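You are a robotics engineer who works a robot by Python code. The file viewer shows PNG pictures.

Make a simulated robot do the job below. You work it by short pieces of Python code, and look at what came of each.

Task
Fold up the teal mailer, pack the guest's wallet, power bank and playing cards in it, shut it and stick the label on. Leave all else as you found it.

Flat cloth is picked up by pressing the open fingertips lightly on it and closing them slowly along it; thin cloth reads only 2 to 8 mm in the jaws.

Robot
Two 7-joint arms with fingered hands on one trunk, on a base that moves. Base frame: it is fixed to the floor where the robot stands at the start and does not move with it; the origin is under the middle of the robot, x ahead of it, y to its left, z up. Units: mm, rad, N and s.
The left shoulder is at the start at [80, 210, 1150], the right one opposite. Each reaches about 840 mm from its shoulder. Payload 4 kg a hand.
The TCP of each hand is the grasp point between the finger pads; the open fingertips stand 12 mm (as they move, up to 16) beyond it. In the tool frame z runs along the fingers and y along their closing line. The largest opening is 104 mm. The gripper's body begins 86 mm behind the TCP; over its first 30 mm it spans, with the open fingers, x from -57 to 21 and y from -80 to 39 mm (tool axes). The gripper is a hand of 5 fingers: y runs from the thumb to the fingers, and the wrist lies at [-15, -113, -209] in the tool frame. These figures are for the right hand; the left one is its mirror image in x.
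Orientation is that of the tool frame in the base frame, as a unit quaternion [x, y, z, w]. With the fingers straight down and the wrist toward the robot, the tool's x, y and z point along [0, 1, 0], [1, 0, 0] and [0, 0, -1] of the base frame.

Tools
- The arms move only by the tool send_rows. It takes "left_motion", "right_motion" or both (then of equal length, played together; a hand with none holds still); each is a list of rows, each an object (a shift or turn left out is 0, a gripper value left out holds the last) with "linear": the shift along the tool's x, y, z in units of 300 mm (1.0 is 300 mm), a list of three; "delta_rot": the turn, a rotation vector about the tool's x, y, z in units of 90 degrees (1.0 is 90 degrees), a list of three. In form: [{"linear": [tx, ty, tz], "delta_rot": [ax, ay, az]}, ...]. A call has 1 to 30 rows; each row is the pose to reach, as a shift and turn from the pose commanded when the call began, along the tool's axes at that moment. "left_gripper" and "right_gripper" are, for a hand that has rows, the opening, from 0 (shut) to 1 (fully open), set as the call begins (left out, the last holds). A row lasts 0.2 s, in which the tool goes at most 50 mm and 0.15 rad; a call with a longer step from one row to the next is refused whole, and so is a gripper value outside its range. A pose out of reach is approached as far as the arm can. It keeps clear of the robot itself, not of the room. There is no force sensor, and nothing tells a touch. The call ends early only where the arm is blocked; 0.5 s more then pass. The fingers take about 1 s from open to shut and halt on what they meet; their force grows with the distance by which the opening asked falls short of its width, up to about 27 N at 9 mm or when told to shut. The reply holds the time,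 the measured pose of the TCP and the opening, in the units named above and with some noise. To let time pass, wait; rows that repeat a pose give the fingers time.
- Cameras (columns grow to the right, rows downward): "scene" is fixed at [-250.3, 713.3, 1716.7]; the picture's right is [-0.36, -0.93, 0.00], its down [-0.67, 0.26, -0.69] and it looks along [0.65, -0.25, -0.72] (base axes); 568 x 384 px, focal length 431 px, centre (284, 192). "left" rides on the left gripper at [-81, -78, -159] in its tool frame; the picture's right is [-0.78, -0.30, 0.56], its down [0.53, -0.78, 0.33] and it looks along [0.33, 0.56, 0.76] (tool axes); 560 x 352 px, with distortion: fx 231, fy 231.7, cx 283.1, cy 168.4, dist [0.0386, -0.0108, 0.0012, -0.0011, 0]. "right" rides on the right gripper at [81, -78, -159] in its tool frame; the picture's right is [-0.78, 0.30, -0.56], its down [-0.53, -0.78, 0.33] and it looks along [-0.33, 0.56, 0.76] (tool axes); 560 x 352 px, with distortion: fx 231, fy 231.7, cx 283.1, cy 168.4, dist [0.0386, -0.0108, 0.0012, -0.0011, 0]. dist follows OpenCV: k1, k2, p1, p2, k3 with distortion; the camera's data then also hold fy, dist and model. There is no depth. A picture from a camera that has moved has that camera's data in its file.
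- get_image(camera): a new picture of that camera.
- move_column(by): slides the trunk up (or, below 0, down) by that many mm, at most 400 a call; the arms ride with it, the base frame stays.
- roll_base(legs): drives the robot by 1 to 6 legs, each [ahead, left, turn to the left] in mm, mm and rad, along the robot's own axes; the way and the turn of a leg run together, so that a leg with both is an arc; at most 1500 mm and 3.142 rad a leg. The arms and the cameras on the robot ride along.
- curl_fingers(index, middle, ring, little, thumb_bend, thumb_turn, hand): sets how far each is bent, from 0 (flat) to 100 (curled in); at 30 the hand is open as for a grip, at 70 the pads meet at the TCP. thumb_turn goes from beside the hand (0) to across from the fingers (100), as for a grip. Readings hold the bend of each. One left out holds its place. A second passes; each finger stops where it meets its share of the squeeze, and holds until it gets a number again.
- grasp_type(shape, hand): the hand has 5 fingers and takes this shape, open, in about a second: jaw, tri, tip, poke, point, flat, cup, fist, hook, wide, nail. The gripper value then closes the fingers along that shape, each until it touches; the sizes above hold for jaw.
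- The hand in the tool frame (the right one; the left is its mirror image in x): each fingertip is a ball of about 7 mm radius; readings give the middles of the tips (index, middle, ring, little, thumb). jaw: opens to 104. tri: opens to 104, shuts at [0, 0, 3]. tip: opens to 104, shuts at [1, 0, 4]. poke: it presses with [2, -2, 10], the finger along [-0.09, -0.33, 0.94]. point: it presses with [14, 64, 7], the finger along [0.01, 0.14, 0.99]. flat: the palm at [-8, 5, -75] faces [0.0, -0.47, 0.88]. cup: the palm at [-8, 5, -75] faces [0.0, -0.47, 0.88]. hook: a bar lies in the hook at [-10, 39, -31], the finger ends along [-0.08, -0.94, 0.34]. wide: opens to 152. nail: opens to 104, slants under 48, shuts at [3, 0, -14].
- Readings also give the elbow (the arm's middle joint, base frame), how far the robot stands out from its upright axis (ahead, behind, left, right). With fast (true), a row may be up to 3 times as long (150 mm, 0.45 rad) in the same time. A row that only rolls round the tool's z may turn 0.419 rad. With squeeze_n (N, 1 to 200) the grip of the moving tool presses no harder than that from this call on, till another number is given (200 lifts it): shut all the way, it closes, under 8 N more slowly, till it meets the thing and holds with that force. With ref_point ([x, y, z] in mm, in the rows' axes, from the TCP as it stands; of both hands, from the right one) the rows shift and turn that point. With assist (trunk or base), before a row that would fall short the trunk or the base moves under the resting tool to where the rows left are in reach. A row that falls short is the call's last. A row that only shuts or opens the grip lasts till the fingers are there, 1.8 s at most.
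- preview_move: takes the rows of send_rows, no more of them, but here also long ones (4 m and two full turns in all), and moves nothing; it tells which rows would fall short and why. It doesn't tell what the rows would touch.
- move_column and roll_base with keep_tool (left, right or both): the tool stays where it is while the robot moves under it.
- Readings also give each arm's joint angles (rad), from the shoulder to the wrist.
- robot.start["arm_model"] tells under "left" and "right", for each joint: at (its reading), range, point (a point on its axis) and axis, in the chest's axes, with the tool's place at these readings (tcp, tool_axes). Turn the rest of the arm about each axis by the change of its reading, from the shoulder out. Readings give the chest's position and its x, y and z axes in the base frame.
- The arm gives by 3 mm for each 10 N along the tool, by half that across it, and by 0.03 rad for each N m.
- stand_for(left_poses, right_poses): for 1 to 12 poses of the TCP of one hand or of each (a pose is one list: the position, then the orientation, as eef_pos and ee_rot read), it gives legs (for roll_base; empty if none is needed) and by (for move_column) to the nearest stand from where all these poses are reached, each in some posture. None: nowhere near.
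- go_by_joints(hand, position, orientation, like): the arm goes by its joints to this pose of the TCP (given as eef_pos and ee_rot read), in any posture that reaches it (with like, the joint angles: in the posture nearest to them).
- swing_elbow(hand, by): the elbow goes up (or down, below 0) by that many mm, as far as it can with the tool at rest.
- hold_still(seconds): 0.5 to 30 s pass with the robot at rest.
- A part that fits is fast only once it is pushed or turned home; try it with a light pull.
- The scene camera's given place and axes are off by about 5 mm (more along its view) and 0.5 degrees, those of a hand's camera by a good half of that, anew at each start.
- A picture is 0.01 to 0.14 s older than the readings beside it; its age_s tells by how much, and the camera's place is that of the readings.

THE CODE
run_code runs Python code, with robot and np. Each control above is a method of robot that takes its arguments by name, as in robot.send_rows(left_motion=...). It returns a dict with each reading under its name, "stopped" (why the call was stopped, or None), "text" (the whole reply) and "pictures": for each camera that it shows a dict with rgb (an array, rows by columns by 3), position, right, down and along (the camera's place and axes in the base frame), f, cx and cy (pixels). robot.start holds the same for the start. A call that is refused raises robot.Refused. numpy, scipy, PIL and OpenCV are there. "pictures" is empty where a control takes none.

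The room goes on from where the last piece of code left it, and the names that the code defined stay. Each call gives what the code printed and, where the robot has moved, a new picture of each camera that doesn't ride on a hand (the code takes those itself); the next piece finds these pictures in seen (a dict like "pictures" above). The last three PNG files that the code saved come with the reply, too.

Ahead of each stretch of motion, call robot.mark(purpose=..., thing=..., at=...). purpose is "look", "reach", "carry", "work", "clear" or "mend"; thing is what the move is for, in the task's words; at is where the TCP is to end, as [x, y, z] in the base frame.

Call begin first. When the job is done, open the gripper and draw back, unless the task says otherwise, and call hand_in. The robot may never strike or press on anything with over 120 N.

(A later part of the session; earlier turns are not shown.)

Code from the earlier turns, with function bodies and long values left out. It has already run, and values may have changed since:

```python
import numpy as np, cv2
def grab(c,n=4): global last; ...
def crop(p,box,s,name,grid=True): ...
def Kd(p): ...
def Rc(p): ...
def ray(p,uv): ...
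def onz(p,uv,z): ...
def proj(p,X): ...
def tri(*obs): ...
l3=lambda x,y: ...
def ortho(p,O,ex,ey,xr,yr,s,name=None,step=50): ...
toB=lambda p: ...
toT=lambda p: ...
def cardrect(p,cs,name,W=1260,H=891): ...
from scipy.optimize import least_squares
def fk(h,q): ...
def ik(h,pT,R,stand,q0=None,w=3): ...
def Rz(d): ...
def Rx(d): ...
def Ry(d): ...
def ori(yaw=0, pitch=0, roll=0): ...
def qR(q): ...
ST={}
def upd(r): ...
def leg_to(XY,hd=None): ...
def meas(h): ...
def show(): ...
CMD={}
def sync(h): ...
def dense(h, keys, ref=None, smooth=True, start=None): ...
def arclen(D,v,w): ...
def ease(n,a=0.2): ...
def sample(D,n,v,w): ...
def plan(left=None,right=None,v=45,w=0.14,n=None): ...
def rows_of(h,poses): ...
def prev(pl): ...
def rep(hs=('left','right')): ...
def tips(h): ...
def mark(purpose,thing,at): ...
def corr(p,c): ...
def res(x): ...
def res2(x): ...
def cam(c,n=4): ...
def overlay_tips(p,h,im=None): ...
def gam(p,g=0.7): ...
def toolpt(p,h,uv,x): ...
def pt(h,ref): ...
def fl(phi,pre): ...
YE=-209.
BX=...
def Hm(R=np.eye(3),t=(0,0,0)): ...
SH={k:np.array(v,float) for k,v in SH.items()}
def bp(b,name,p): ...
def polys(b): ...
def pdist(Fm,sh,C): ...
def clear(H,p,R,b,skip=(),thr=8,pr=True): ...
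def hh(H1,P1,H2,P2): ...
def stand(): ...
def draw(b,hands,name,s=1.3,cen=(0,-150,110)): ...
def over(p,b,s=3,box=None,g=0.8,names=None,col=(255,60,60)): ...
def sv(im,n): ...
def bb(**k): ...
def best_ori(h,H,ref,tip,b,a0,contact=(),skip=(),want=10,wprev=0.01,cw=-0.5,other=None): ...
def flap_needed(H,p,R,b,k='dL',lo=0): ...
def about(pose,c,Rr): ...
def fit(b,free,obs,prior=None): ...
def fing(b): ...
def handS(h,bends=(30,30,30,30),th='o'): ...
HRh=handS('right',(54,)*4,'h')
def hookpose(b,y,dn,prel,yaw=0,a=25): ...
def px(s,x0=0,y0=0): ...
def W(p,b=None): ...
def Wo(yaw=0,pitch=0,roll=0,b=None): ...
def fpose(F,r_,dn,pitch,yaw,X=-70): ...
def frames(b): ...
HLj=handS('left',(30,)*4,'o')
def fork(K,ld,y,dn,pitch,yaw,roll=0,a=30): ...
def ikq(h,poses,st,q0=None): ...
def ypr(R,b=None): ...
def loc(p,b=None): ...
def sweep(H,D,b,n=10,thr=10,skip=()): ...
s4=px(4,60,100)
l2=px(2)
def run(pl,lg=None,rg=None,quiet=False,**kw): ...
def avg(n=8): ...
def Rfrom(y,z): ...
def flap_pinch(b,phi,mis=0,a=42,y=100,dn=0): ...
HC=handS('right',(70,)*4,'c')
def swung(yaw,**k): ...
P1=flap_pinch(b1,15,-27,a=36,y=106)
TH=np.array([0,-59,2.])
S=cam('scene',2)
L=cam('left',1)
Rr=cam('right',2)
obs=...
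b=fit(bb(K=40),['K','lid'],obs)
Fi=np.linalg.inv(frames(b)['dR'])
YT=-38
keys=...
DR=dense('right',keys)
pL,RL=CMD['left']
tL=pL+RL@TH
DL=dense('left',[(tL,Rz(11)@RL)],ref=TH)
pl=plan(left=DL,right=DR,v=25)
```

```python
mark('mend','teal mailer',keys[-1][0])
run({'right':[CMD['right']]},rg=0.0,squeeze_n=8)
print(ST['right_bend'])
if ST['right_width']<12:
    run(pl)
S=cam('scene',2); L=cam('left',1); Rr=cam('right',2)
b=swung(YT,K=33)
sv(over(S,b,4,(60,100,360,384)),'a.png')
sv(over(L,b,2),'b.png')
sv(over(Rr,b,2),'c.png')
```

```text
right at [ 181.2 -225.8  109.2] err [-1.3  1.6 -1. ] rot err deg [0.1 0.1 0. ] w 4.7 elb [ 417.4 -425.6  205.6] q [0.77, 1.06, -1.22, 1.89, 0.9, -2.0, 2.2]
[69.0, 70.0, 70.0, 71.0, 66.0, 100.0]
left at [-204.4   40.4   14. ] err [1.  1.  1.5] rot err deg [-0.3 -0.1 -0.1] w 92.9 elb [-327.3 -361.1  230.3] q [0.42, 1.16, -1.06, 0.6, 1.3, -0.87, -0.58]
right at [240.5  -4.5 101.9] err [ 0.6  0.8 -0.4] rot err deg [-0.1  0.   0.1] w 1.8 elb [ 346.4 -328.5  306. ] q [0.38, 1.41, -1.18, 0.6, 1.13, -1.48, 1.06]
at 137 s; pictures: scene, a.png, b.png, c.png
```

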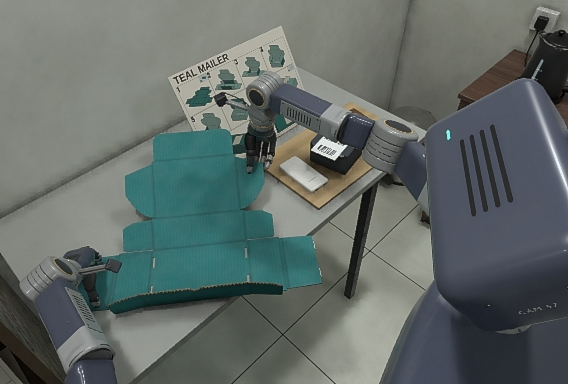

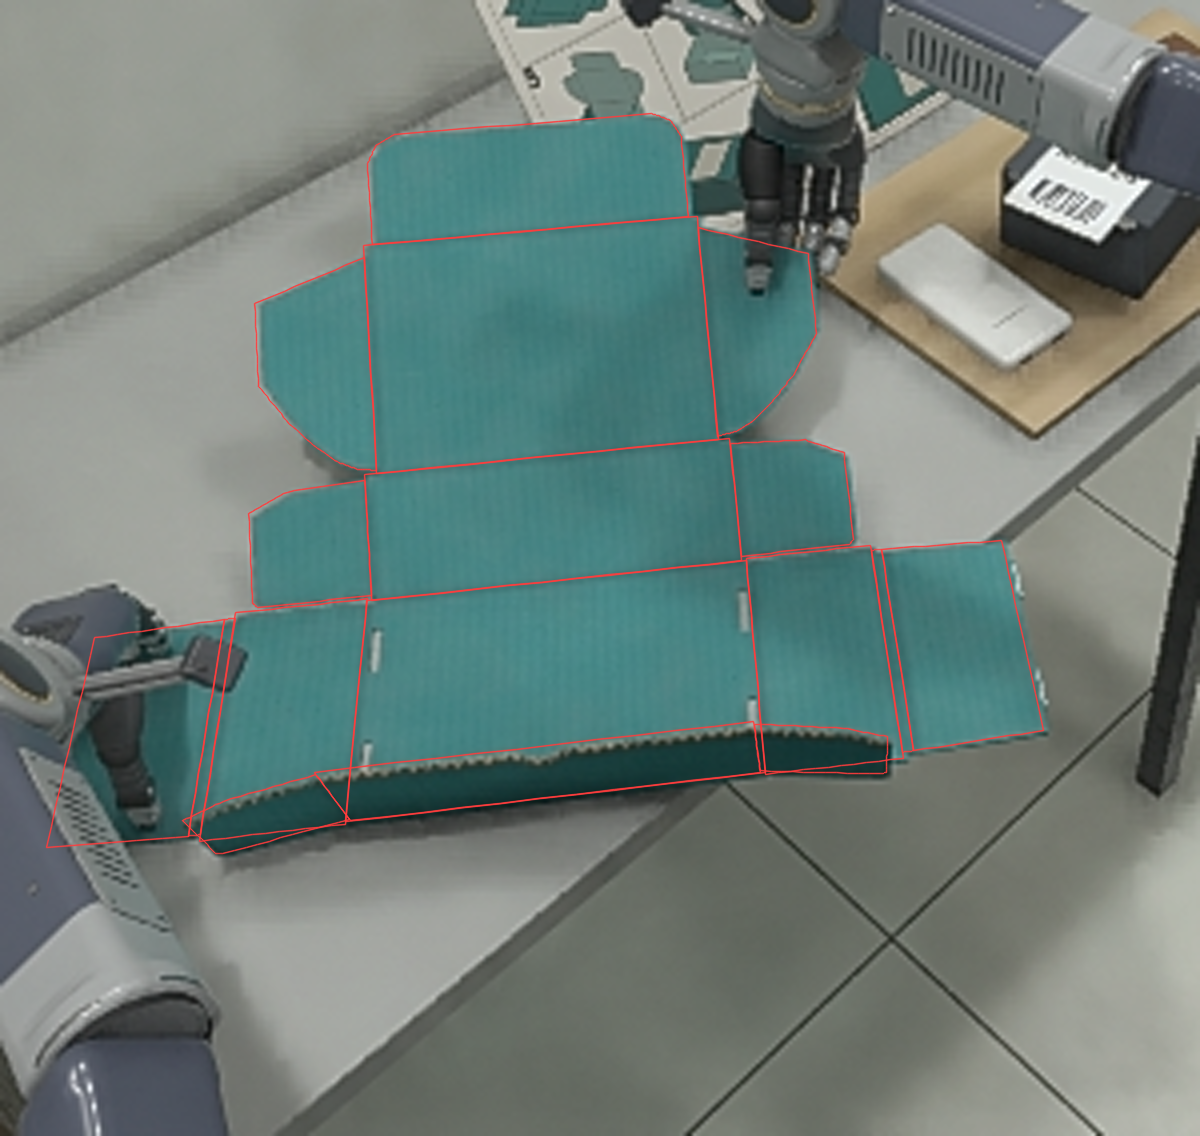

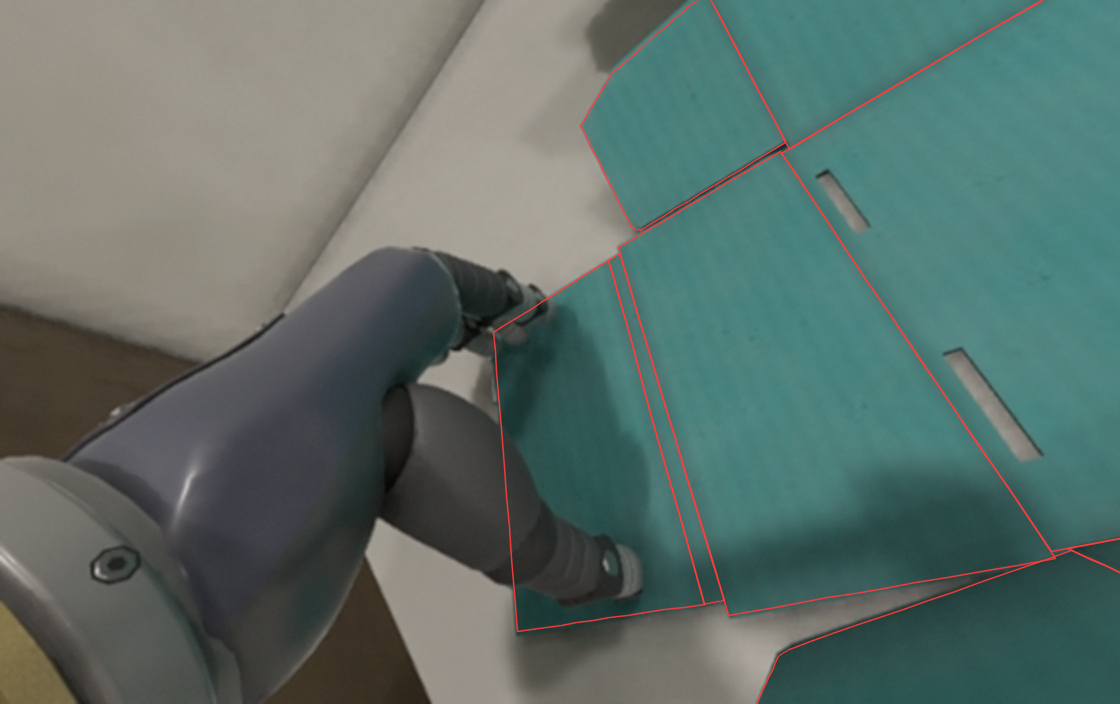

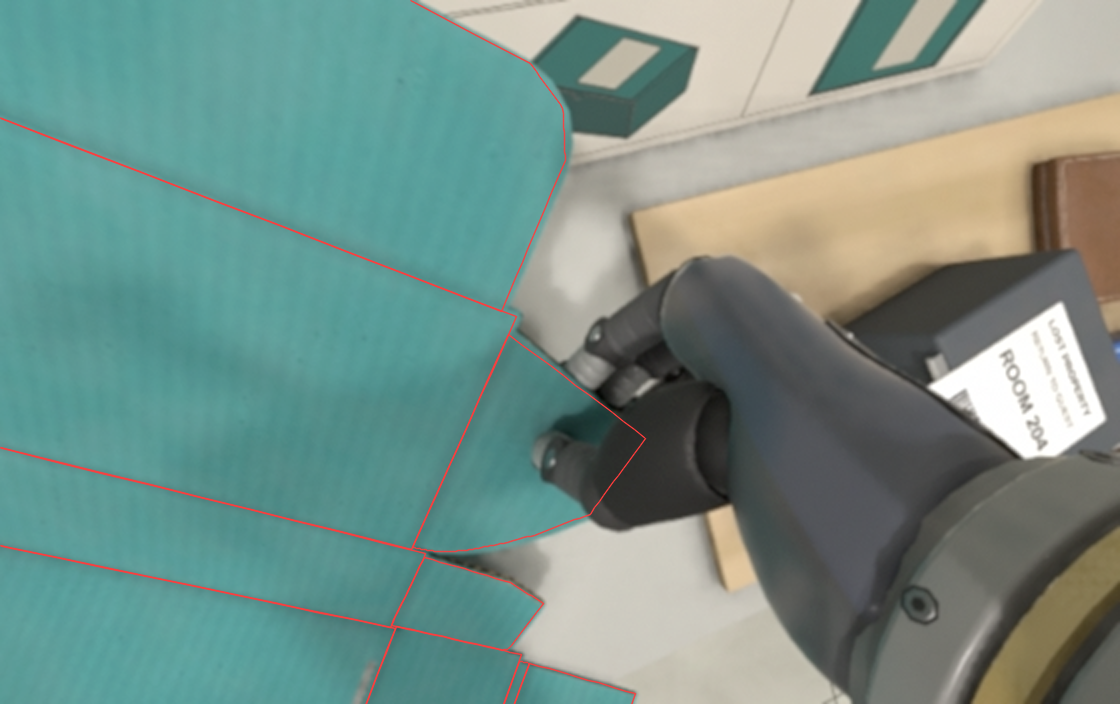

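```python
BX.update(swung(YT,K=33))
print(ST['left_fingertips'],loc(tips('left')),ypr(meas('left')[1],BX))
HOLDL=(W([-233.5,-2,4.]),Wo(7.7,0.5)); print(CMD['left'][0],HOLDL[0])
def kpose(K):
    ld=np.interp(K,[38,107,138],[0,5,5]); b=bb(K=K,lid=ld)
    return flap_pinch(b,np.interp(K,[33,80,138],[15,22,36]),np.interp(K,[33,138],[-27,25]),a=36,y=107),b
for K in (33,60,85,112,138):
    P,b=kpose(K); print(K,P[0],ypr(P[1],BX),clear(HC,*P,b,thr=20),'|',clear(HLj,*HOLDL,b,thr=30,skip=('iL','sL','oL')))
ikq('right',[(K,kpose(K)[0]) for K in (33,60,85,112,138)],stand(),ST['right_joint angles'])
prev(plan(right=dense('right',[kpose(K)[0] for K in range(45,139,10)]+[kpose(138)[0]]),v=30))
```

```text
[[-6.2, 58.4, 2.9], [11.3, 58.1, 2.4], [27.5, 59.5, 0.9], [43.2, 57.1, -20.0], [-1.7, -54.7, 1.8]] [[-236.6   52.9   14.5]
 [-253.9   50.2   14.9]
 [-270.1   49.3   16.5]
 [-285.3   43.5   37.1]
 [-225.6  -59.6    9. ]] [ 7.9  3.3 -0.2]
[-205.4   39.4   12.5] [-201.    42.7    4. ]
33 [240.4  -4.6 102.8] [-12.7 -30.9   8.1] dR:-4(ring2) | table:-7(thumb3)
60 [200.  -56.3 164. ] [ -9.3 -16.1  16.7] dR:-2(thumb3) | table:-7(thumb3)
85 [ 150.4 -119.8  187.2] [-0.7 -0.5 23.2] dR:-2(ring3) | table:-7(thumb3)
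112 [  96.2 -189.1  170.1] [14.5 18.3 26.2] dR:-2(index3) | table:-7(thumb3)
138 [  55.6 -241.1  118.8] [30.1 33.6 20.7] lid:19(index3) dR:-4(index3) | lid:23(camera) tuck:26(camera) dL:17(camera) table:-7(thumb3)
   33 err 0 [0.37, 1.44, -1.27, 0.57, 1.22, -1.45, 1.06] elb [ 349. -327.  315.] wr [279. -36. 336.] d 565
   60 err 0 [0.64, 1.5, -1.39, 1.33, 1.11, -1.42, 1.55] elb [ 418. -369.  334.] wr [ 218. -150.  382.] d 448
   85 err 0 [0.7, 1.48, -1.44, 1.82, 0.81, -1.5, 1.89] elb [ 431. -381.  330.] wr [ 156. -267.  374.] d 337
   112 err 0 [-0.96, 0.33, 0.52, 2.15, -0.59, -1.44, 0.79] elb [ 151. -558.   70.] wr [ 106. -382.  310.] d 251
   138 err 0 [0.19, -0.21, -0.89, 2.16, -0.91, -0.98, 1.06] elb [ 225. -674.   68.] wr [  80. -457.  218.] d 246
preview 14 rows: every row is in reach
right fingertips at the last pose, as now bent (base frame): [[267.0, 578.0, 962.0], [270.0, 563.0, 955.0], [274.0, 547.0, 953.0], [270.0, 527.0, 955.0], [254.0, 572.0, 953.0]]
at 140 s; pictures: scene
```

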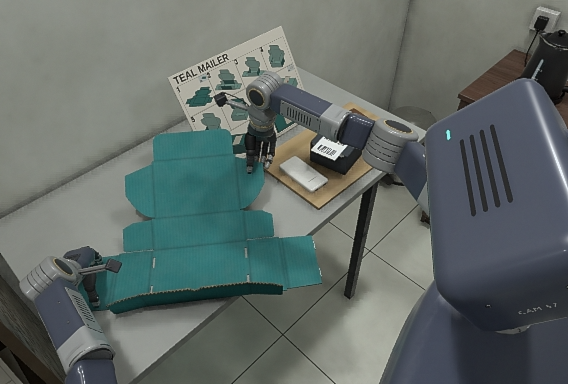

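```python
HOLDL=(np.array([-205.2,39.8,4.]),Wo(7.7,0.4))
mark('work','teal mailer',kpose(138)[0][0])
run(plan(left=dense('left',[HOLDL]),v=5))
print(loc(tips('left')),ST['left_bend'])
if tips('left')[:2,2].min()<10.3:
    run(plan(right=dense('right',[kpose(K)[0] for K in (45,55,65,75,86)]),v=28))
S=cam('scene',1); L=cam('left',1)
b=kpose(86)[1]
sv(over(S,b,4,(60,100,360,384)),'a.png')
sv(over(L,b,2),'b.png')
```

```text
left at [-202.5   42.2   10.9] err [2.7 2.4 6.9] rot err deg [ 0.6 -0.2  0.2] w 93.2 elb [-315.8 -350.3  237.6] q [0.37, 1.18, -1.06, 0.52, 1.3, -0.88, -0.59]
[[-236.2   55.4    9.1]
 [-253.5   52.7    9.6]
 [-269.8   51.9   11.2]
 [-284.9   47.    32. ]
 [-227.   -58.5    7.6]] [30.0, 30.0, 30.0, 31.0, 38.0, 97.0]
right at [ 149.  -123.5  187.9] err [ 0.7 -1.1  0.6] rot err deg [ 0.1  0.1 -0.1] w 0.0 elb [ 418.1 -385.   286.9] q [0.68, 1.34, -1.34, 1.84, 0.68, -1.6, 1.8]
at 145 s; pictures: scene, a.png, b.png
```

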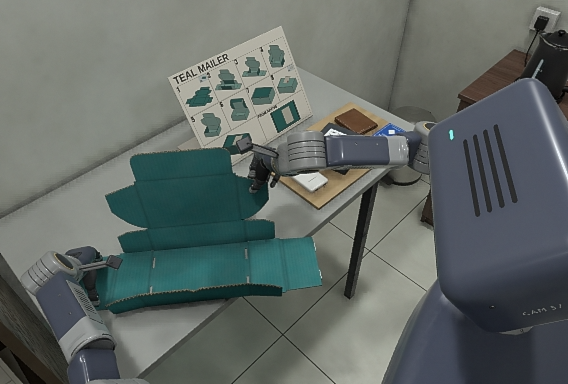

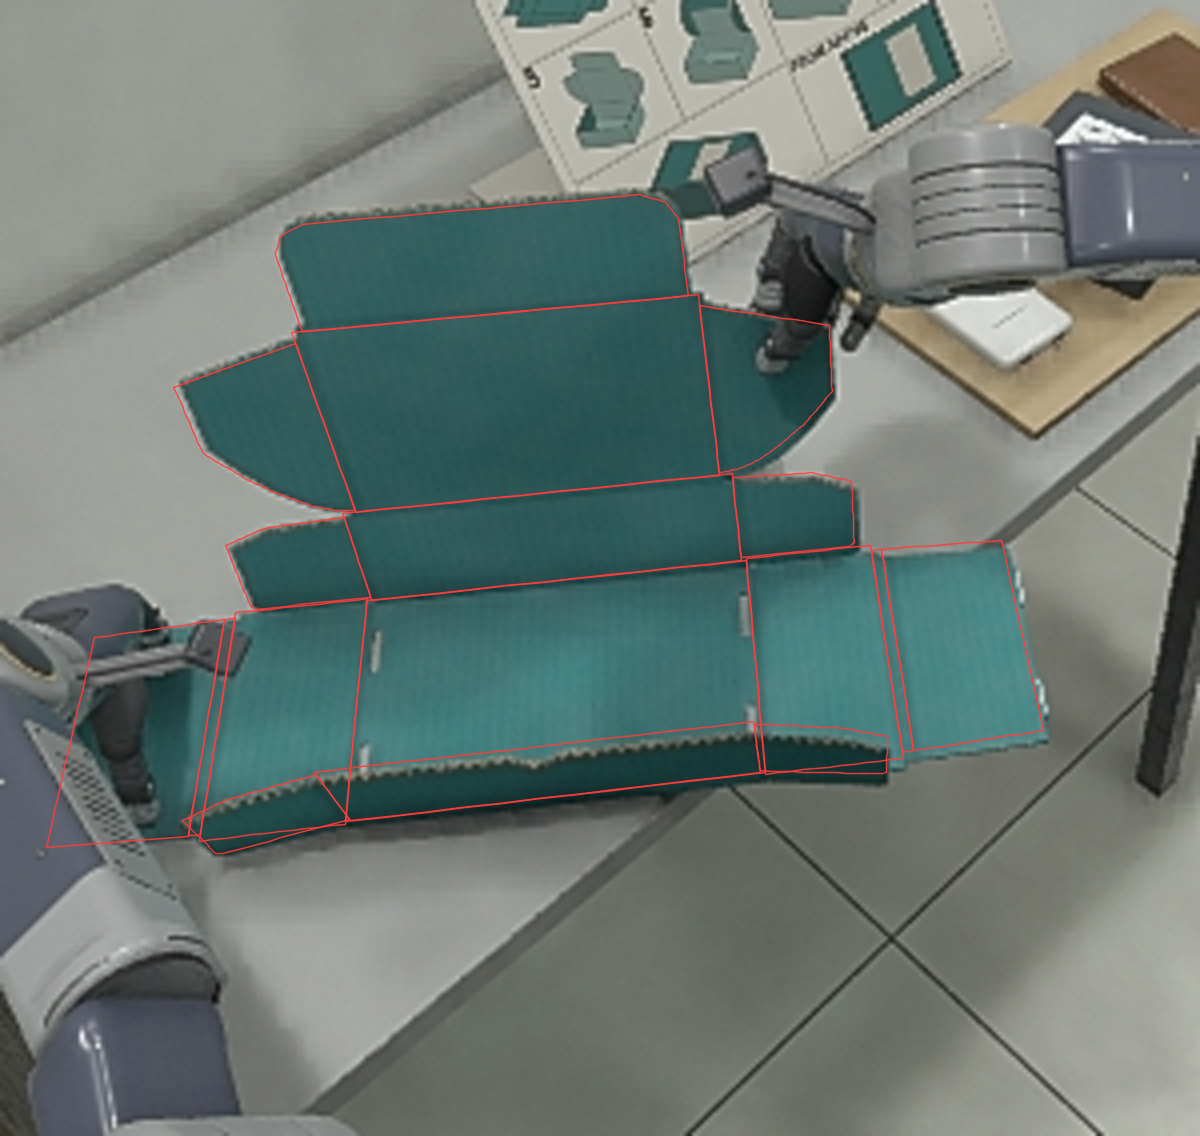

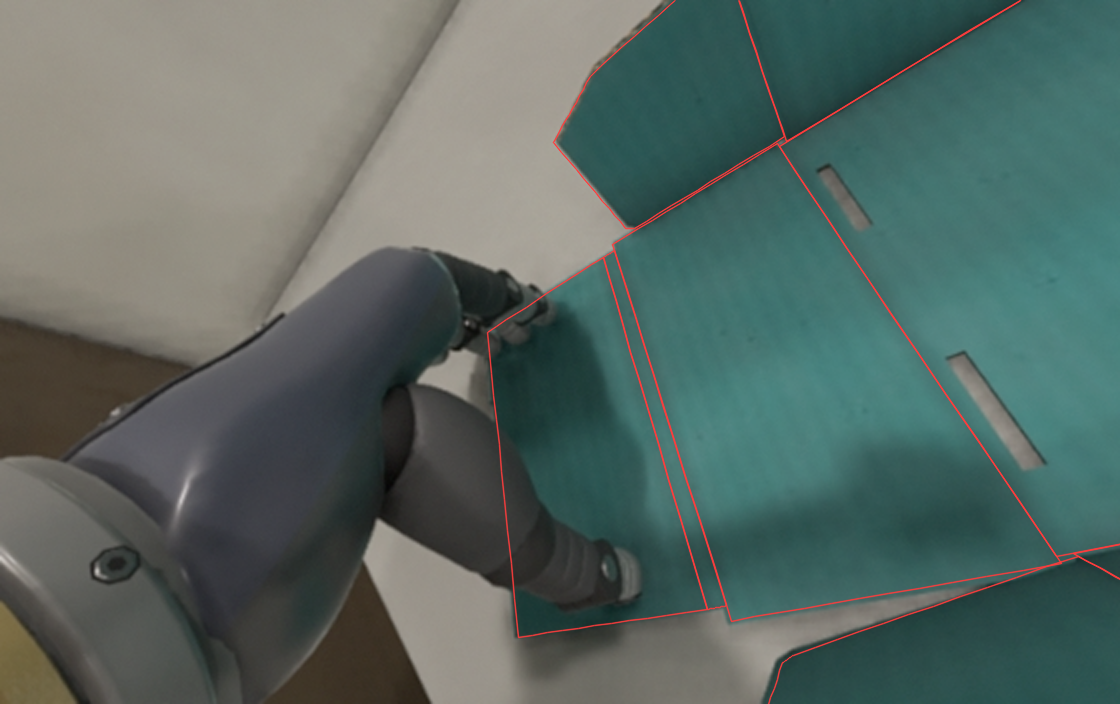

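```python
BX.update(swung(-38.5,K=86))
run(plan(right=dense('right',[kpose(K)[0] for K in (98,110,120,130,138)]),v=28))
S=cam('scene',1); L=cam('left',1); Rr=cam('right',1)
b=kpose(138)[1]
sv(over(S,b,4,(60,100,360,384)),'a.png')
sv(over(L,b,2),'b.png')
sv(over(Rr,b,2),'c.png')
```

```text
right at [  53.9 -244.8  121.4] err [ 0.3 -1.1  2.6] rot err deg [ 0.9 -0.1 -0.2] w 2.1 elb [ 348.  -345.6  256.3] q [0.4, 1.2, -2.08, 2.17, -0.22, -1.88, 2.23]
at 150 s; pictures: scene, a.png, b.png, c.png
```

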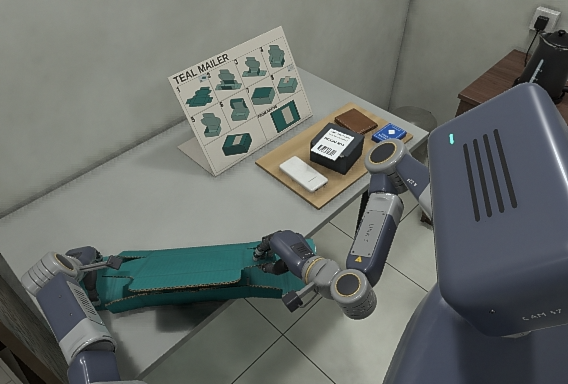

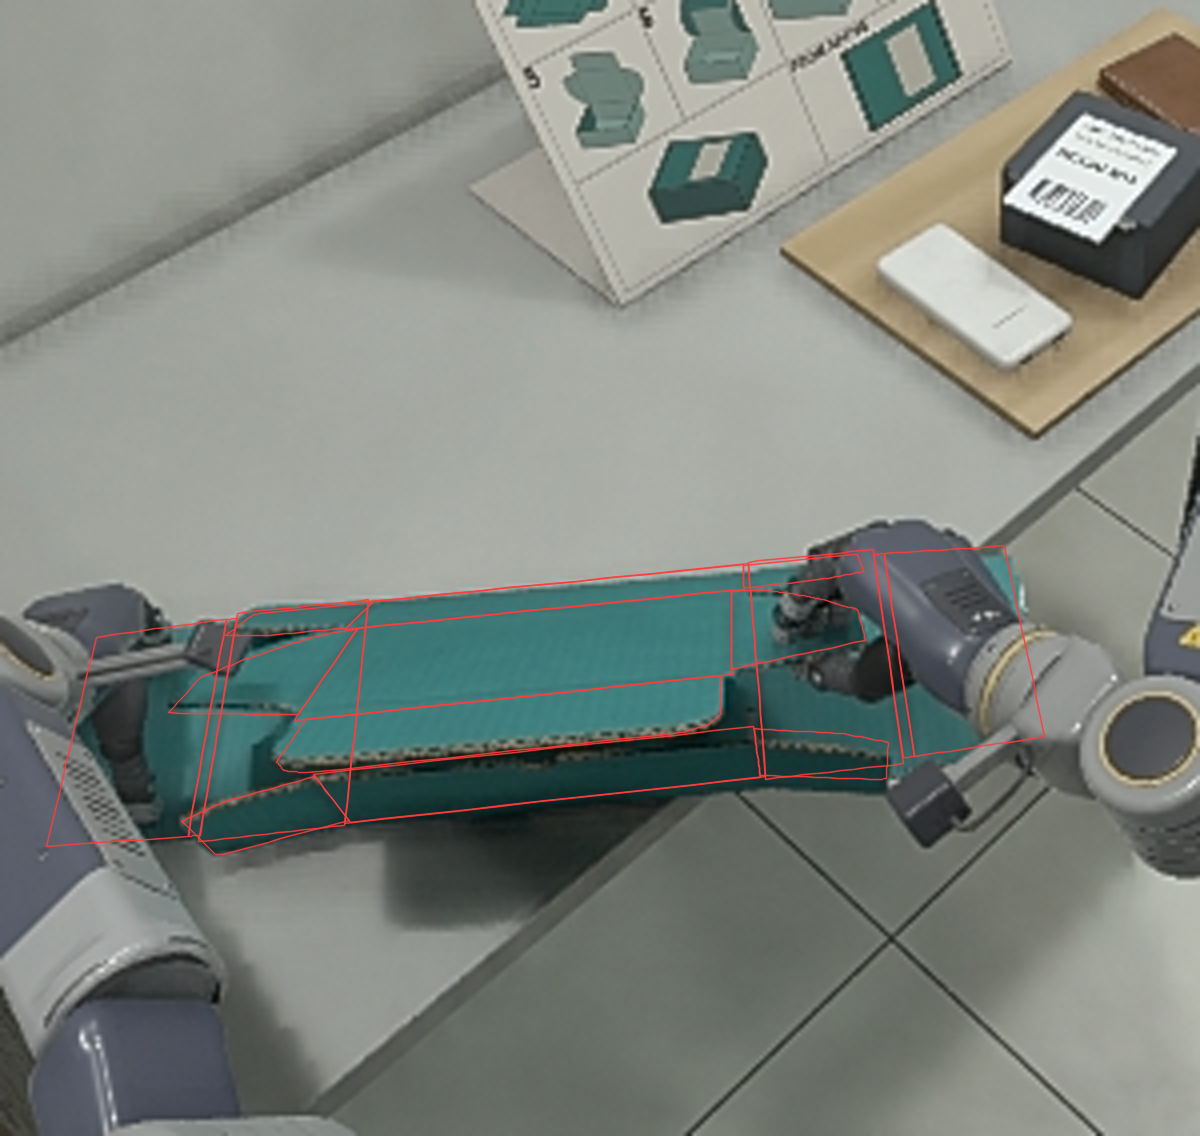

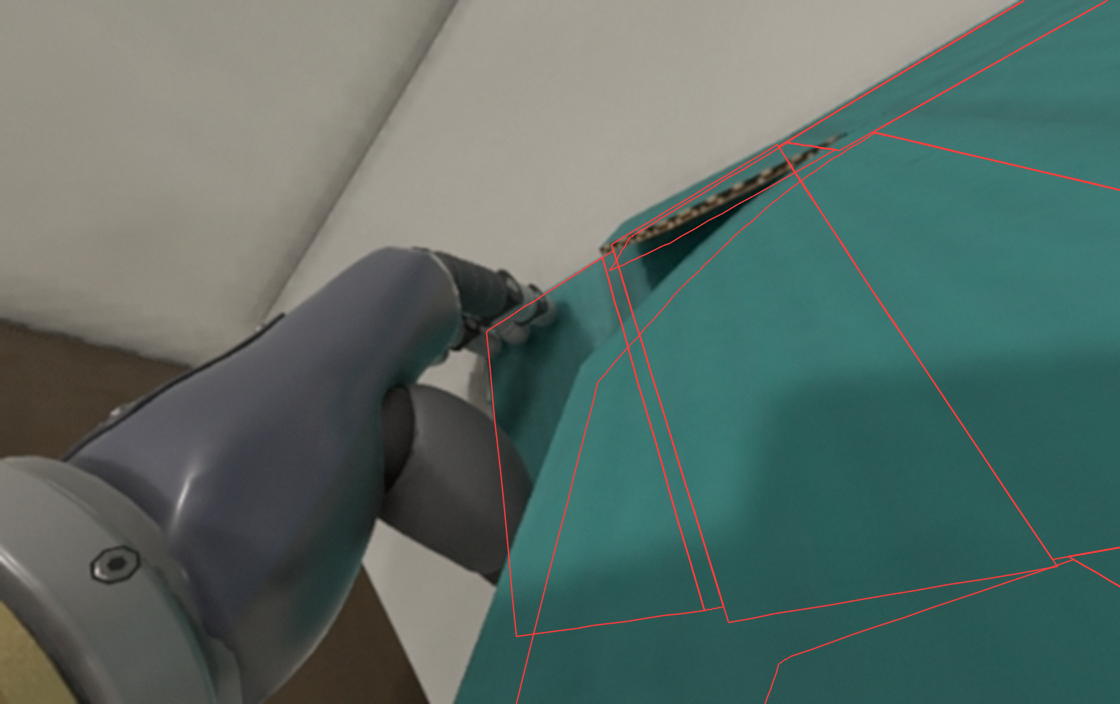

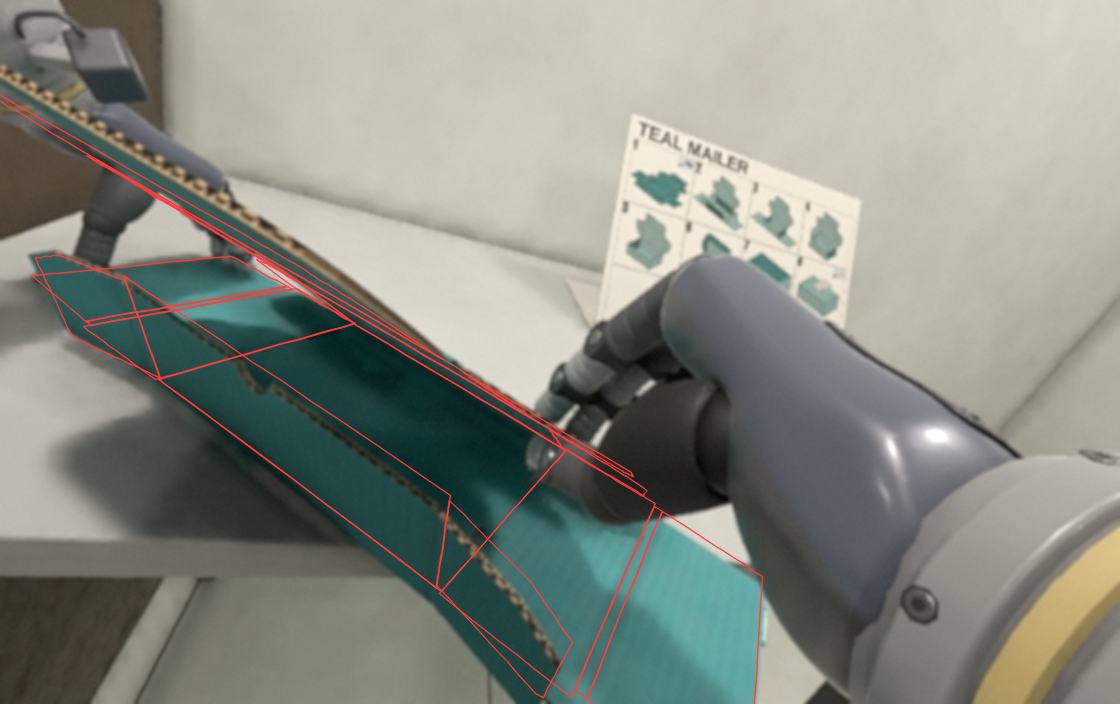

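```python
BX.update(swung(-39.3,K=137))
upd(robot.hold_still(seconds=5))
def kpose2(K,ld):
    b=bb(K=K,lid=ld); return flap_pinch(b,np.interp(K,[33,80,138],[15,22,36]),np.interp(K,[33,138],[-27,25]),a=36,y=107)
run(plan(right=dense('right',[kpose2(K,ld) for K,ld in ((128,4),(115,3),(100,2),(88,1),(78,0))]),v=35),quiet=True)
run(plan(right=dense('right',[kpose2(73,0)]),v=8),rg=0.6,squeeze_n=200)
S=cam('scene',2); L=cam('left',2); Rr=cam('right',2)
b=bb(K=72)
sv(over(S,b,4,(60,100,360,384)),'a.png')
sv(over(L,b,2),'b.png')
sv(over(Rr,b,2),'c.png')
```

```text
right at [177.  -93.2 179.6] err [1.  0.8 0.2] rot err deg [ 0.1  0.  -0.1] w 26.8 elb [ 416.6 -379.1  286.3] q [0.66, 1.34, -1.23, 1.6, 0.85, -1.6, 1.66]
at 164 s; pictures: scene, a.png, b.png, c.png
```

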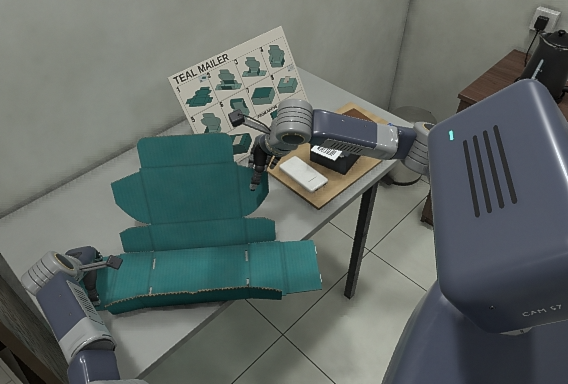

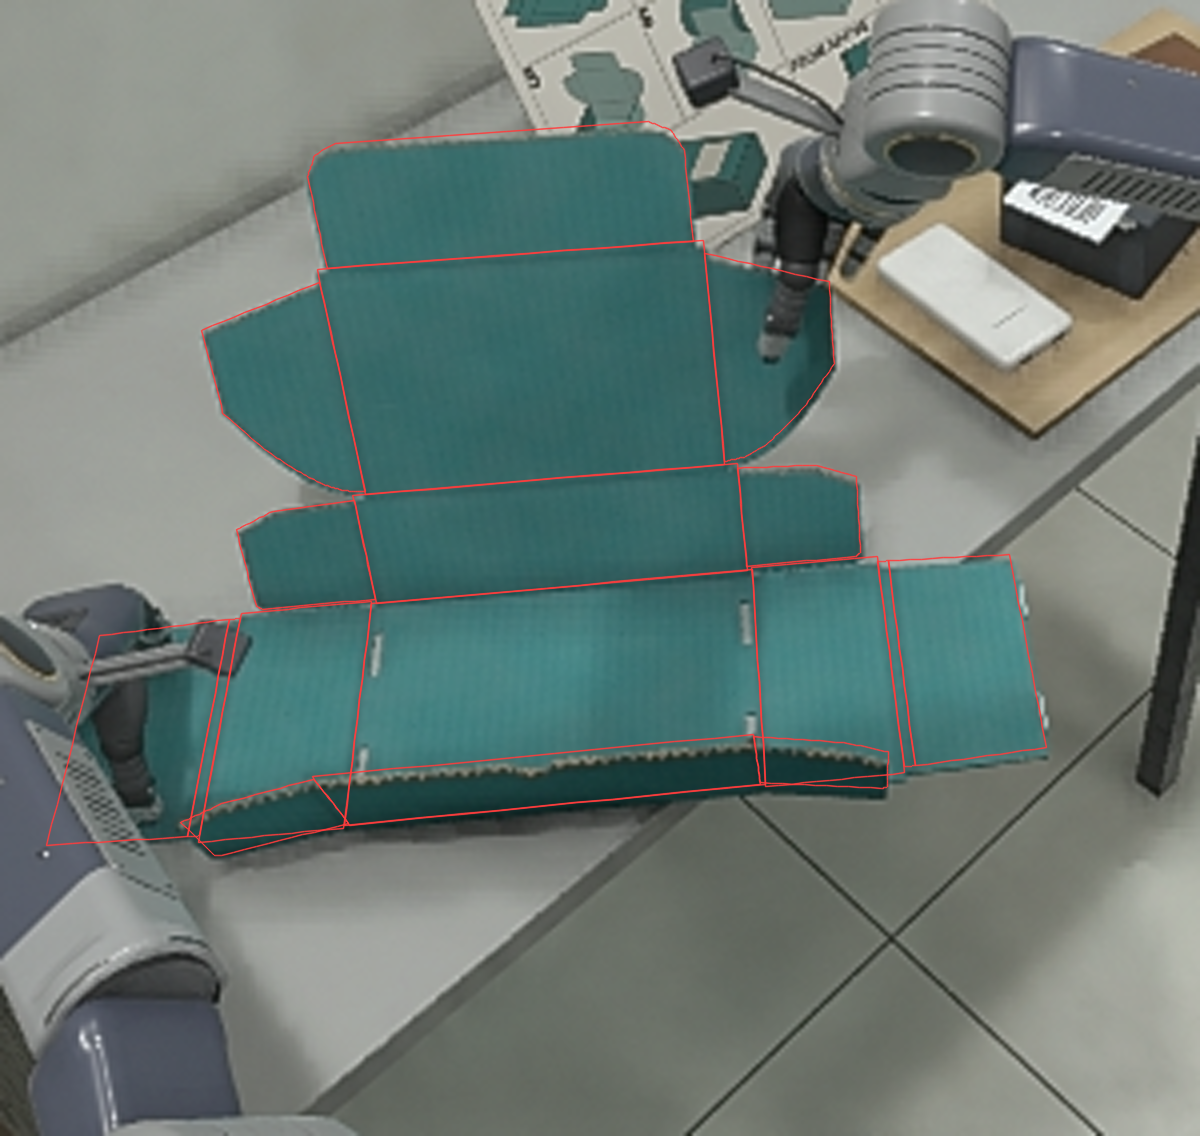

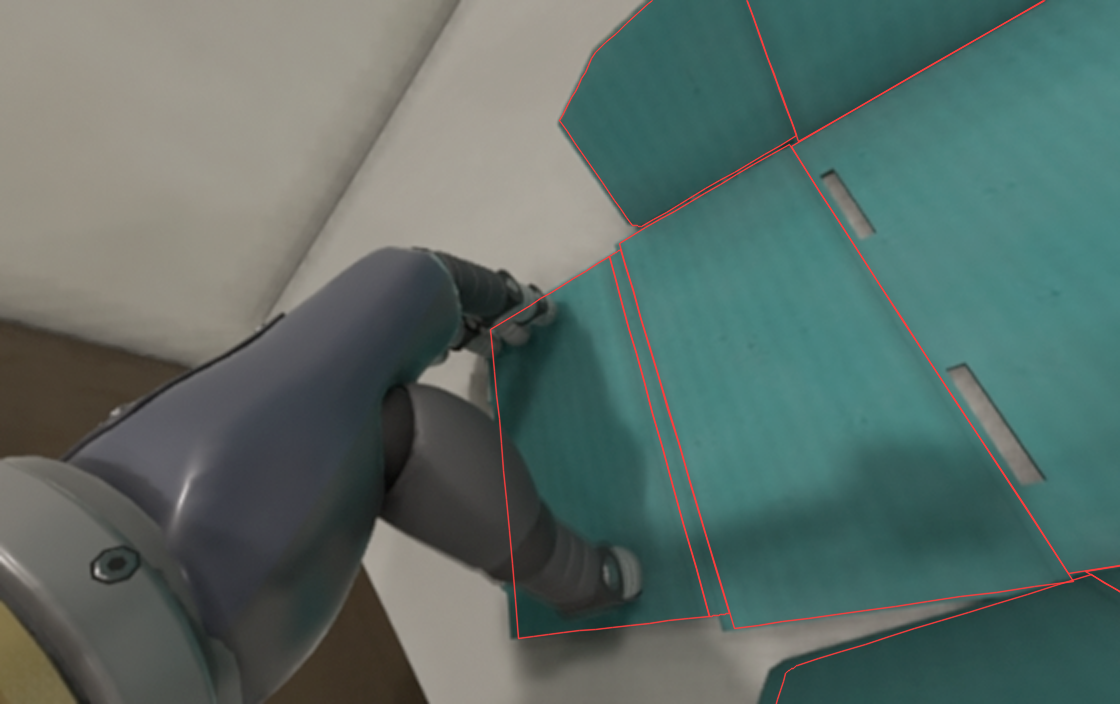

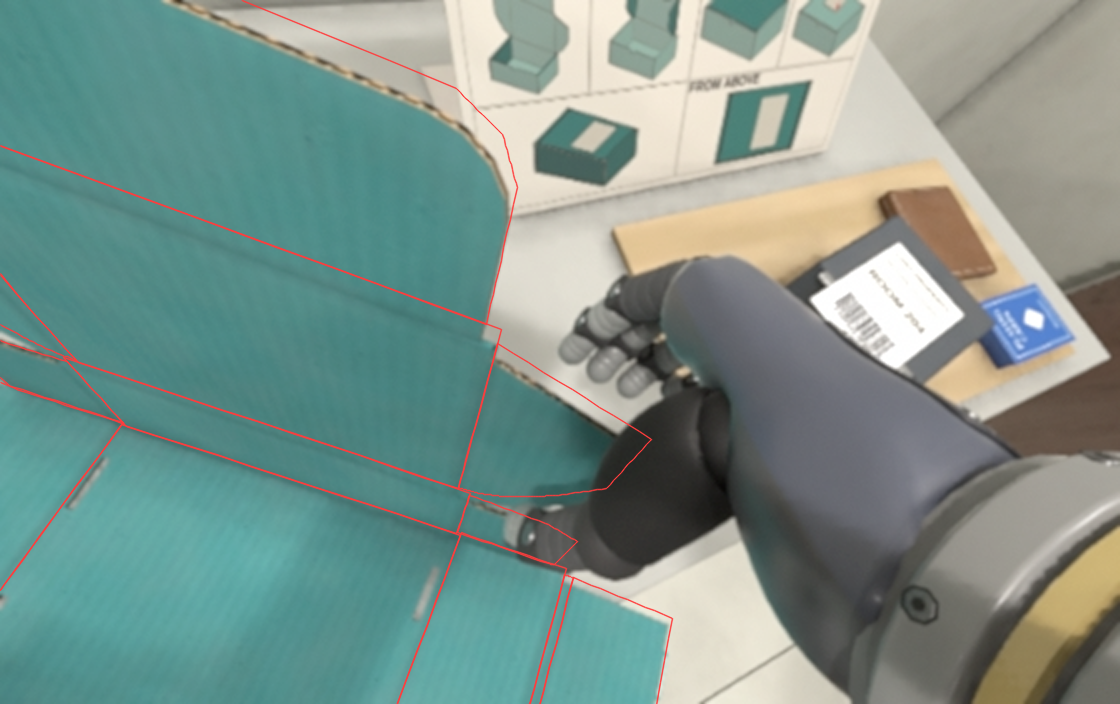

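```python
obs=[(S,'floor',(-112,41),s4(377,655)),(S,'floor',(112,41),s4(746,622)),(S,'iR',(70.5,77),s4(1048,757)),(S,'iR',(-70.5,77),s4(1012,561)),
(S,'lid',(-107.5,149),s4(316,272)),(S,'lid',(107.5,149),s4(704,245)),(S,'dL',(-70,117),s4(201,333)),
(L,'floor',(-112,41),l2(848,204)),(L,'floor',(-112,-41),l2(996,423)),(L,'eKL',(-72,62),l2(558,123)),(Rr,'floor',(112,41),l2(426,594)),(Rr,'floor',(-112,41),l2(87,484)),(Rr,'lid',(107.5,149),l2(499,345)),(Rr,'iR',(-70.5,77),l2(668,626))]
b=fit(bb(K=73),['x','y','yaw','K'],obs); BX.update(b)
def swing(H,p,R,b,name,th0,lo):
    A,N=H; C=p+A[:,:3]@R.T; th=max(lo,th0-25)
    # start from the previous angle: relax while free, else push on
    def dist(t):
        d=dict(b); d[name]=t; Fm=frames(d)[name]; dd,zz=pdist(Fm,SH[name],C); dd=dd-A[:,3]; i=dd.argmin(); return dd[i],i,zz[i],(C[i]-Fm[:3,3])@Fm[:3,:3]
    t=th0
    while dist(t)[0]<0 and t<175: t+=1
    while t>lo and dist(t-1)[0]>=0: t-=1
    d,i,z,q=dist(t); return t,(f'{N[i]} at {q.round(0)}' if d<1.5 else 'free')
def simear(H,D,b,name,n=60,every=4):
    th=b[name]; mx=th; t0=th
    for j,i in enumerate(np.linspace(0,len(D[0])-1,n).round().astype(int)):
        th,c=swing(H,D[0][i],D[1][i],b,name,th,max(t0,0.55*mx if mx>20 else t0)); mx=max(mx,th)
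        if j%every==0 or j==n-1:
            d=dict(b); d[name]=th; print('  ',i,loc(D[0][i],b).round(0),round(th),c,'|',clear(H,D[0][i],D[1][i],d,skip=(name,),thr=10))
    print('max',mx)
for yw in (-35,-50,-65):
    H=(W([-50,-8,4.]),Wo(yw,0.7)); print(yw,clear(HLj,*H,bb(eKR=145,eFR=145),thr=30,skip=('floor',)))
    ikq('left',[('hold',H)],stand(),ST['left_joint angles'])
print([ (b_,np.round(fing(b_)).tolist()) for b_ in (0,15,30,50,70)])
```

```text
{'x': -20.5, 'y': -105.8, 'yaw': -39.9, 'K': 72.6} rms 0.54
-35 F:10(thumb3) K:8(little3) eFL:28(thumb3) oL:25(thumb3) table:-7(thumb3)
   hold err 0 [0.37, 1.04, -1.08, 0.88, 1.42, -1.19, -1.04] elb [-304. -369.  201.] wr [-180.  -96.  212.] d 526
-50 F:21(thumb3) K:10(little3) eFL:27(thumb3) oL:13(thumb3) table:-7(thumb3)
   hold err 0 [0.27, 1.12, -1.05, 0.66, 1.55, -1.33, -1.38] elb [-282. -348.  221.] wr [-180.  -65.  212.] d 555
-65 K:17(little3) oL:5(thumb3) table:-7(thumb3)
   hold err 0 [0.11, 1.21, -0.97, 0.35, 1.55, -1.5, -1.72] elb [-242. -326.  244.] wr [-172.  -36.  212.] d 584
[(0, [[62.0, -52.0], [86.0, -35.0], [106.0, -19.0]]), (15, [[56.0, -43.0], [70.0, -25.0], [82.0, -8.0]]), (30, [[49.0, -34.0], [55.0, -15.0], [59.0, 3.0]]), (50, [[39.0, -32.0], [36.0, -14.0], [33.0, 4.0]]), (70, [[24.0, -29.0], [14.0, -12.0], [7.0, 4.0]])]
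at 164 s; pictures: none, as the robot has not moved
```

```python
HOLDF=(W([-42,-12,4.]),Wo(-45,0.7))
DL=dense('left',[(W([-230,-2,40]),Wo(5,1)),(W([-170,-8,105]),Wo(-20,2)),(W([-75,-12,85]),Wo(-41,1)),(W([-44,-12,35]),HOLDF[1]),(W([-42,-12,16]),HOLDF[1])])
sweep(HLj,DL,BX,n=12,thr=15)
def KY(rows): return [(W(r[:3]),Wo(*r[3:])) for r in rows]
print(loc(CMD['right'][0]),ypr(CMD['right'][1],BX))
app=KY([(205,130,172,25,5,18),(222,122,95,65,28,8),(195,112,36,80,38,0)])
DR=dense('right',app); sweep(HRh,DR,BX,n=12,thr=15); sweep(HC,DR,BX,n=4,thr=15)
e1=KY([(180,95,33,80,38,0),(168,55,35,82,38,0),(135,18,40,84,38,0),(100,10,42,80,38,0),(70,22,42,76,38,0)])
D1=dense('right',e1,start=app[-1]); simear(HC,D1,BX,'eKR')
ikq('right',[(i,P) for i,P in enumerate(app+e1)],stand(),ST['right_joint angles'])
```

```text
0 [-235.   -7.    4.] sL:12(thumb3) iL:-9(thumb3) table:-7(thumb3)
   36 [-231.   -3.   37.] 
   73 [-223.    0.   60.] 
   109 [-209.   -1.   81.] 
   145 [-193.   -5.   97.] 
   181 [-174.   -8.  105.] 
   218 [-150.   -9.  104.] 
   254 [-119.  -11.   99.] 
   290 [-89. -12.  91.] 
   326 [-67. -12.  78.] 
   363 [-48. -12.  48.] 
   399 [-42. -12.  16.] floor:3(thumb3) F:15(thumb3) table:5(thumb3)
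[143.1 135.2 179.4] [ -5.8 -10.9  20. ]
   0 [143. 135. 179.] 
   36 [166. 134. 179.] 
   73 [186. 133. 177.] 
   109 [200. 131. 174.] 
   145 [207. 129. 170.] dR:14(index3)
   181 [212. 127. 161.] dR:14(index3)
   218 [217. 125. 146.] dR:15(index1)
   254 [220. 123. 128.] 
   290 [222. 122. 109.] 
   326 [221. 122.  89.] 
   363 [211. 118.  64.] 
   399 [195. 112.  36.] eKR:2(index2) table:8(thumb3)
   0 [143. 135. 179.] dR:-4(thumb3)
   133 [205. 130. 172.] dR:11(index3)
   266 [221. 123. 122.] 
   399 [195. 112.  36.] eKR:1(index2)
   0 [195. 112.  36.] 0 index2 at [ 76.  65. -10.] | 
   27 [186. 103.  34.] 9 index2 at [ 67.  66. -11.] | 
   54 [179.  94.  33.] 21 index1 at [ 62.  69. -12.] | 
   81 [175.  82.  33.] 32 index1 at [ 61.  66. -12.] | 
   108 [173.  69.  34.] 42 index1 at [ 65.  63. -11.] | 
   135 [169.  57.  35.] 51 index1 at [ 69.  60. -11.] | 
   162 [163.  48.  36.] 60 index1 at [ 71.  58. -11.] | 
   189 [155.  38.  37.] 69 index1 at [ 75.  56. -12.] | 
   216 [146.  28.  39.] 78 index3 at [65. 21. -9.] | 
   243 [137.  20.  40.] 86 index3 at [71. 19. -9.] | 
   271 [127.  13.  41.] 94 middle3 at [60. 23. -9.] | 
   298 [114.  10.  42.] 105 middle3 at [64. 23. -9.] | 
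   325 [101.  10.  42.] 116 ring3 at [52. 31. -9.] | 
   352 [90. 12. 42.] 126 ring3 at [54. 32. -9.] | 
   379 [79. 17. 42.] 138 ring3 at [56. 33. -9.] | 
   399 [70. 22. 42.] 149 little3 at [42. 49. -9.] | 
max 149
   0 err 0 [1.03, 1.28, -1.37, 1.89, 0.83, -1.25, 1.2] elb [ 480. -469.  270.] wr [ 259. -284.  356.] d 318
   1 err 0 [0.8, 0.25, -0.47, 1.83, 0.89, -1.19, -0.59] elb [ 271. -566.   65.] wr [ 342. -320.  223.] d 333
   2 err 0 [0.71, 0.18, -0.36, 1.57, 1.25, -1.13, -1.25] elb [ 253. -577.   62.] wr [ 353. -302.  131.] d 397
   3 err 0 [0.65, 0.14, -0.34, 1.6, 1.22, -1.08, -1.24] elb [ 243. -585.   61.] wr [ 331. -306.  128.] d 390
   4 err 0 [0.53, 0.05, -0.27, 1.69, 1.18, -1.07, -1.22] elb [ 227. -606.   60.] wr [ 301. -323.  130.] d 368
   5 err 0 [0.39, 0.02, -0.28, 1.74, 1.12, -0.98, -1.15] elb [ 224. -614.   60.] wr [ 257. -325.  135.] d 357
   6 err 0 [0.36, 0.03, -0.4, 1.73, 0.98, -0.79, -0.99] elb [ 229. -610.   60.] wr [ 215. -320.  137.] d 359
   7 err 0 [0.35, 0.11, -0.51, 1.66, 0.85, -0.64, -0.81] elb [ 239. -588.   60.] wr [ 188. -301.  137.] d 375
at 164 s; pictures: none, as the robot has not moved
```

```python
from scipy.sparse import lil_matrix
def pen(H,p,R,F,margin,allow,tm=6):
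    A,N=H; C=p+A[:,:3]@R.T; out=[]
    for k in SH:
        d,_=pdist(F[k],SH[k],C); d=d-A[:,3]; m=np.full(len(d),float(margin))
        for (pk,parts,mm) in allow:
            if pk==k or pk=='*': m[np.isin(N,parts)]=mm
        out.append(np.sqrt((np.maximum(m-d,0)**2).sum()+1e-9))
    dy=np.maximum(YE-C[:,1],0); dz=np.maximum(C[:,2]-0.5,0)+np.maximum(-90-C[:,2],0); d=np.hypot(dy,dz)-A[:,3]
    out.append(np.sqrt((np.maximum(tm-d,0)**2).sum()+1e-9))
    return np.array(out)
def tipsof(H):
    A,N=H; return {n:A[np.where(N==n+'3')[0][-1]] for n in('index','middle','ring','little','thumb')}
def optimise(keys,ws=0.25,wc=1.5,verbose=True):
    # key: b,H,x0(local xyz,ypr),wn(3),touch=[(panel,side,tips,(u,v),(wu,wv))],allow,margin
    n=len(keys); Fs=[frames(k['b']) for k in keys]
    def one(i,x):
        k=keys[i]; p=W(x[:3],k['b']); R=Wo(*x[3:],b=k['b']); r=[(x[3:]-k['x0'][3:])*k.get('wn',0.15),(x[:3]-k['x0'][:3])*k.get('wp',0.02)]
        T=tipsof(k['H']); allow=list(k.get('allow',[]))
        for pk,side,ts,uv,w in k.get('touch',[]):
            Fm=Fs[i][pk]; q=np.array([(p+R@T[t][:3]-Fm[:3,3])@Fm[:3,:3] for t in ts]); d=side*q[:,2]-np.array([T[t][3] for t in ts])-1
            ww=np.exp(-(d-d.min())/2.); ww/=ww.sum(); r.append(np.r_[2*(ww@d),(ww@q[:,:2]-uv)*w])
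            allow.append((pk,[t+'3' for t in ts],-1.5))
        r.append(wc*pen(k['H'],p,R,Fs[i],k.get('margin',6),allow))
        return np.concatenate(r)
    X0=np.array([k['x0'] for k in keys],float); m=[len(one(i,X0[i])) for i in range(n)]
    def f(x):
        X=x.reshape(n,6); return np.concatenate([one(i,X[i]) for i in range(n)]+[(ws*(X[i-1,3:]-2*X[i,3:]+X[i+1,3:])) for i in range(1,n-1)])
    J=lil_matrix((sum(m)+3*max(n-2,0),6*n)); o=0
    for i in range(n): J[o:o+m[i],6*i:6*i+6]=1; o+=m[i]
    for i in range(1,n-1): J[o:o+3,6*(i-1):6*(i+2)]=1; o+=3
    s=least_squares(f,X0.ravel(),jac_sparsity=J,max_nfev=60,diff_step=None,x_scale=1.0); X=s.x.reshape(n,6)
    P=[(W(x[:3],k['b']),Wo(*x[3:],b=k['b'])) for x,k in zip(X,keys)]
    if verbose:
        for x,k,(p,R) in zip(X,keys,P): print(k.get('nm',''),x.round(0),clear(k['H'],p,R,k['b'],thr=7))
    return P
FT=['index','middle','ring']
def earkeys(name,sx,sy,angs,yaws,rolls,H,pitch=42,wall=None):
    ks=[]
    for a,yw,rl in zip(angs,yaws,rolls):
        b=bb(**{name:a}); 
        if wall: b[wall[0]]+=np.interp(a,[0,15,60,100,150],wall[1])
        u=np.sign(SH[name][:,0].sum())*57; t=bp(b,name,(u,26,-9))
        ks.append(dict(nm=a,b=b,H=H,x0=np.r_[loc(t),yw,pitch,rl],touch=[(name,-1,FT,(u,26),(0.5,0.5))]))
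    return ks
import time; t0=time.time()
E1=optimise(earkeys('eKR',1,1,(0,25,55,90,120,150),(85,85,85,85,82,80),(22,20,15,8,4,0),HC,wall=('K',(0,10,7,0,-8))))
BX2=dict(BX); BX['eKR']=80
E2=optimise(earkeys('eFR',1,-1,(-9,20,55,90,120,150),(75,75,78,82,85,88),(-12,-10,-6,-3,0,0),HC,wall=('F',(0,10,7,0,-8))))
BX.update(BX2); print(time.time()-t0)
```

```text
0 [179. 100.  24.  99.  41.  33.] eKR:1(index3) table:6(ring3)
25 [178.  69.  25.  92.  44.  26.] eKR:0(index3)
55 [163.  44.  30.  87.  46.  19.] eKR:0(index3)
90 [131.  29.  39.  81.  47.  10.] eKR:-0(index3)
120 [95. 17. 41. 75. 46.  0.] eKR:-0(ring3)
150 [ 66.  32.  31.  66.  46. -11.] eKR:-0(ring3)
-9 [ 167. -122.   12.   51.   64.  -12.] eFR:1(ring3)
20 [170. -88.  20.  63.  57.  -7.] eFR:0(ring3) oR:6(thumb3)
55 [154. -59.  25.  74.  52.  -5.] eFR:-0(ring3) oR:6(thumb3)
90 [131. -27.  34.  84.  48.  -4.] eFR:-0(index3) eKR:6(ring3)
120 [102. -25.  39.  90.  45.  -3.] eFR:-0(index3) eKR:6(little1)
150 [ 77. -45.  36.  93.  41.  -1.] eFR:0(index3)
70.55377840995789
at 164 s; pictures: none, as the robot has not moved
```

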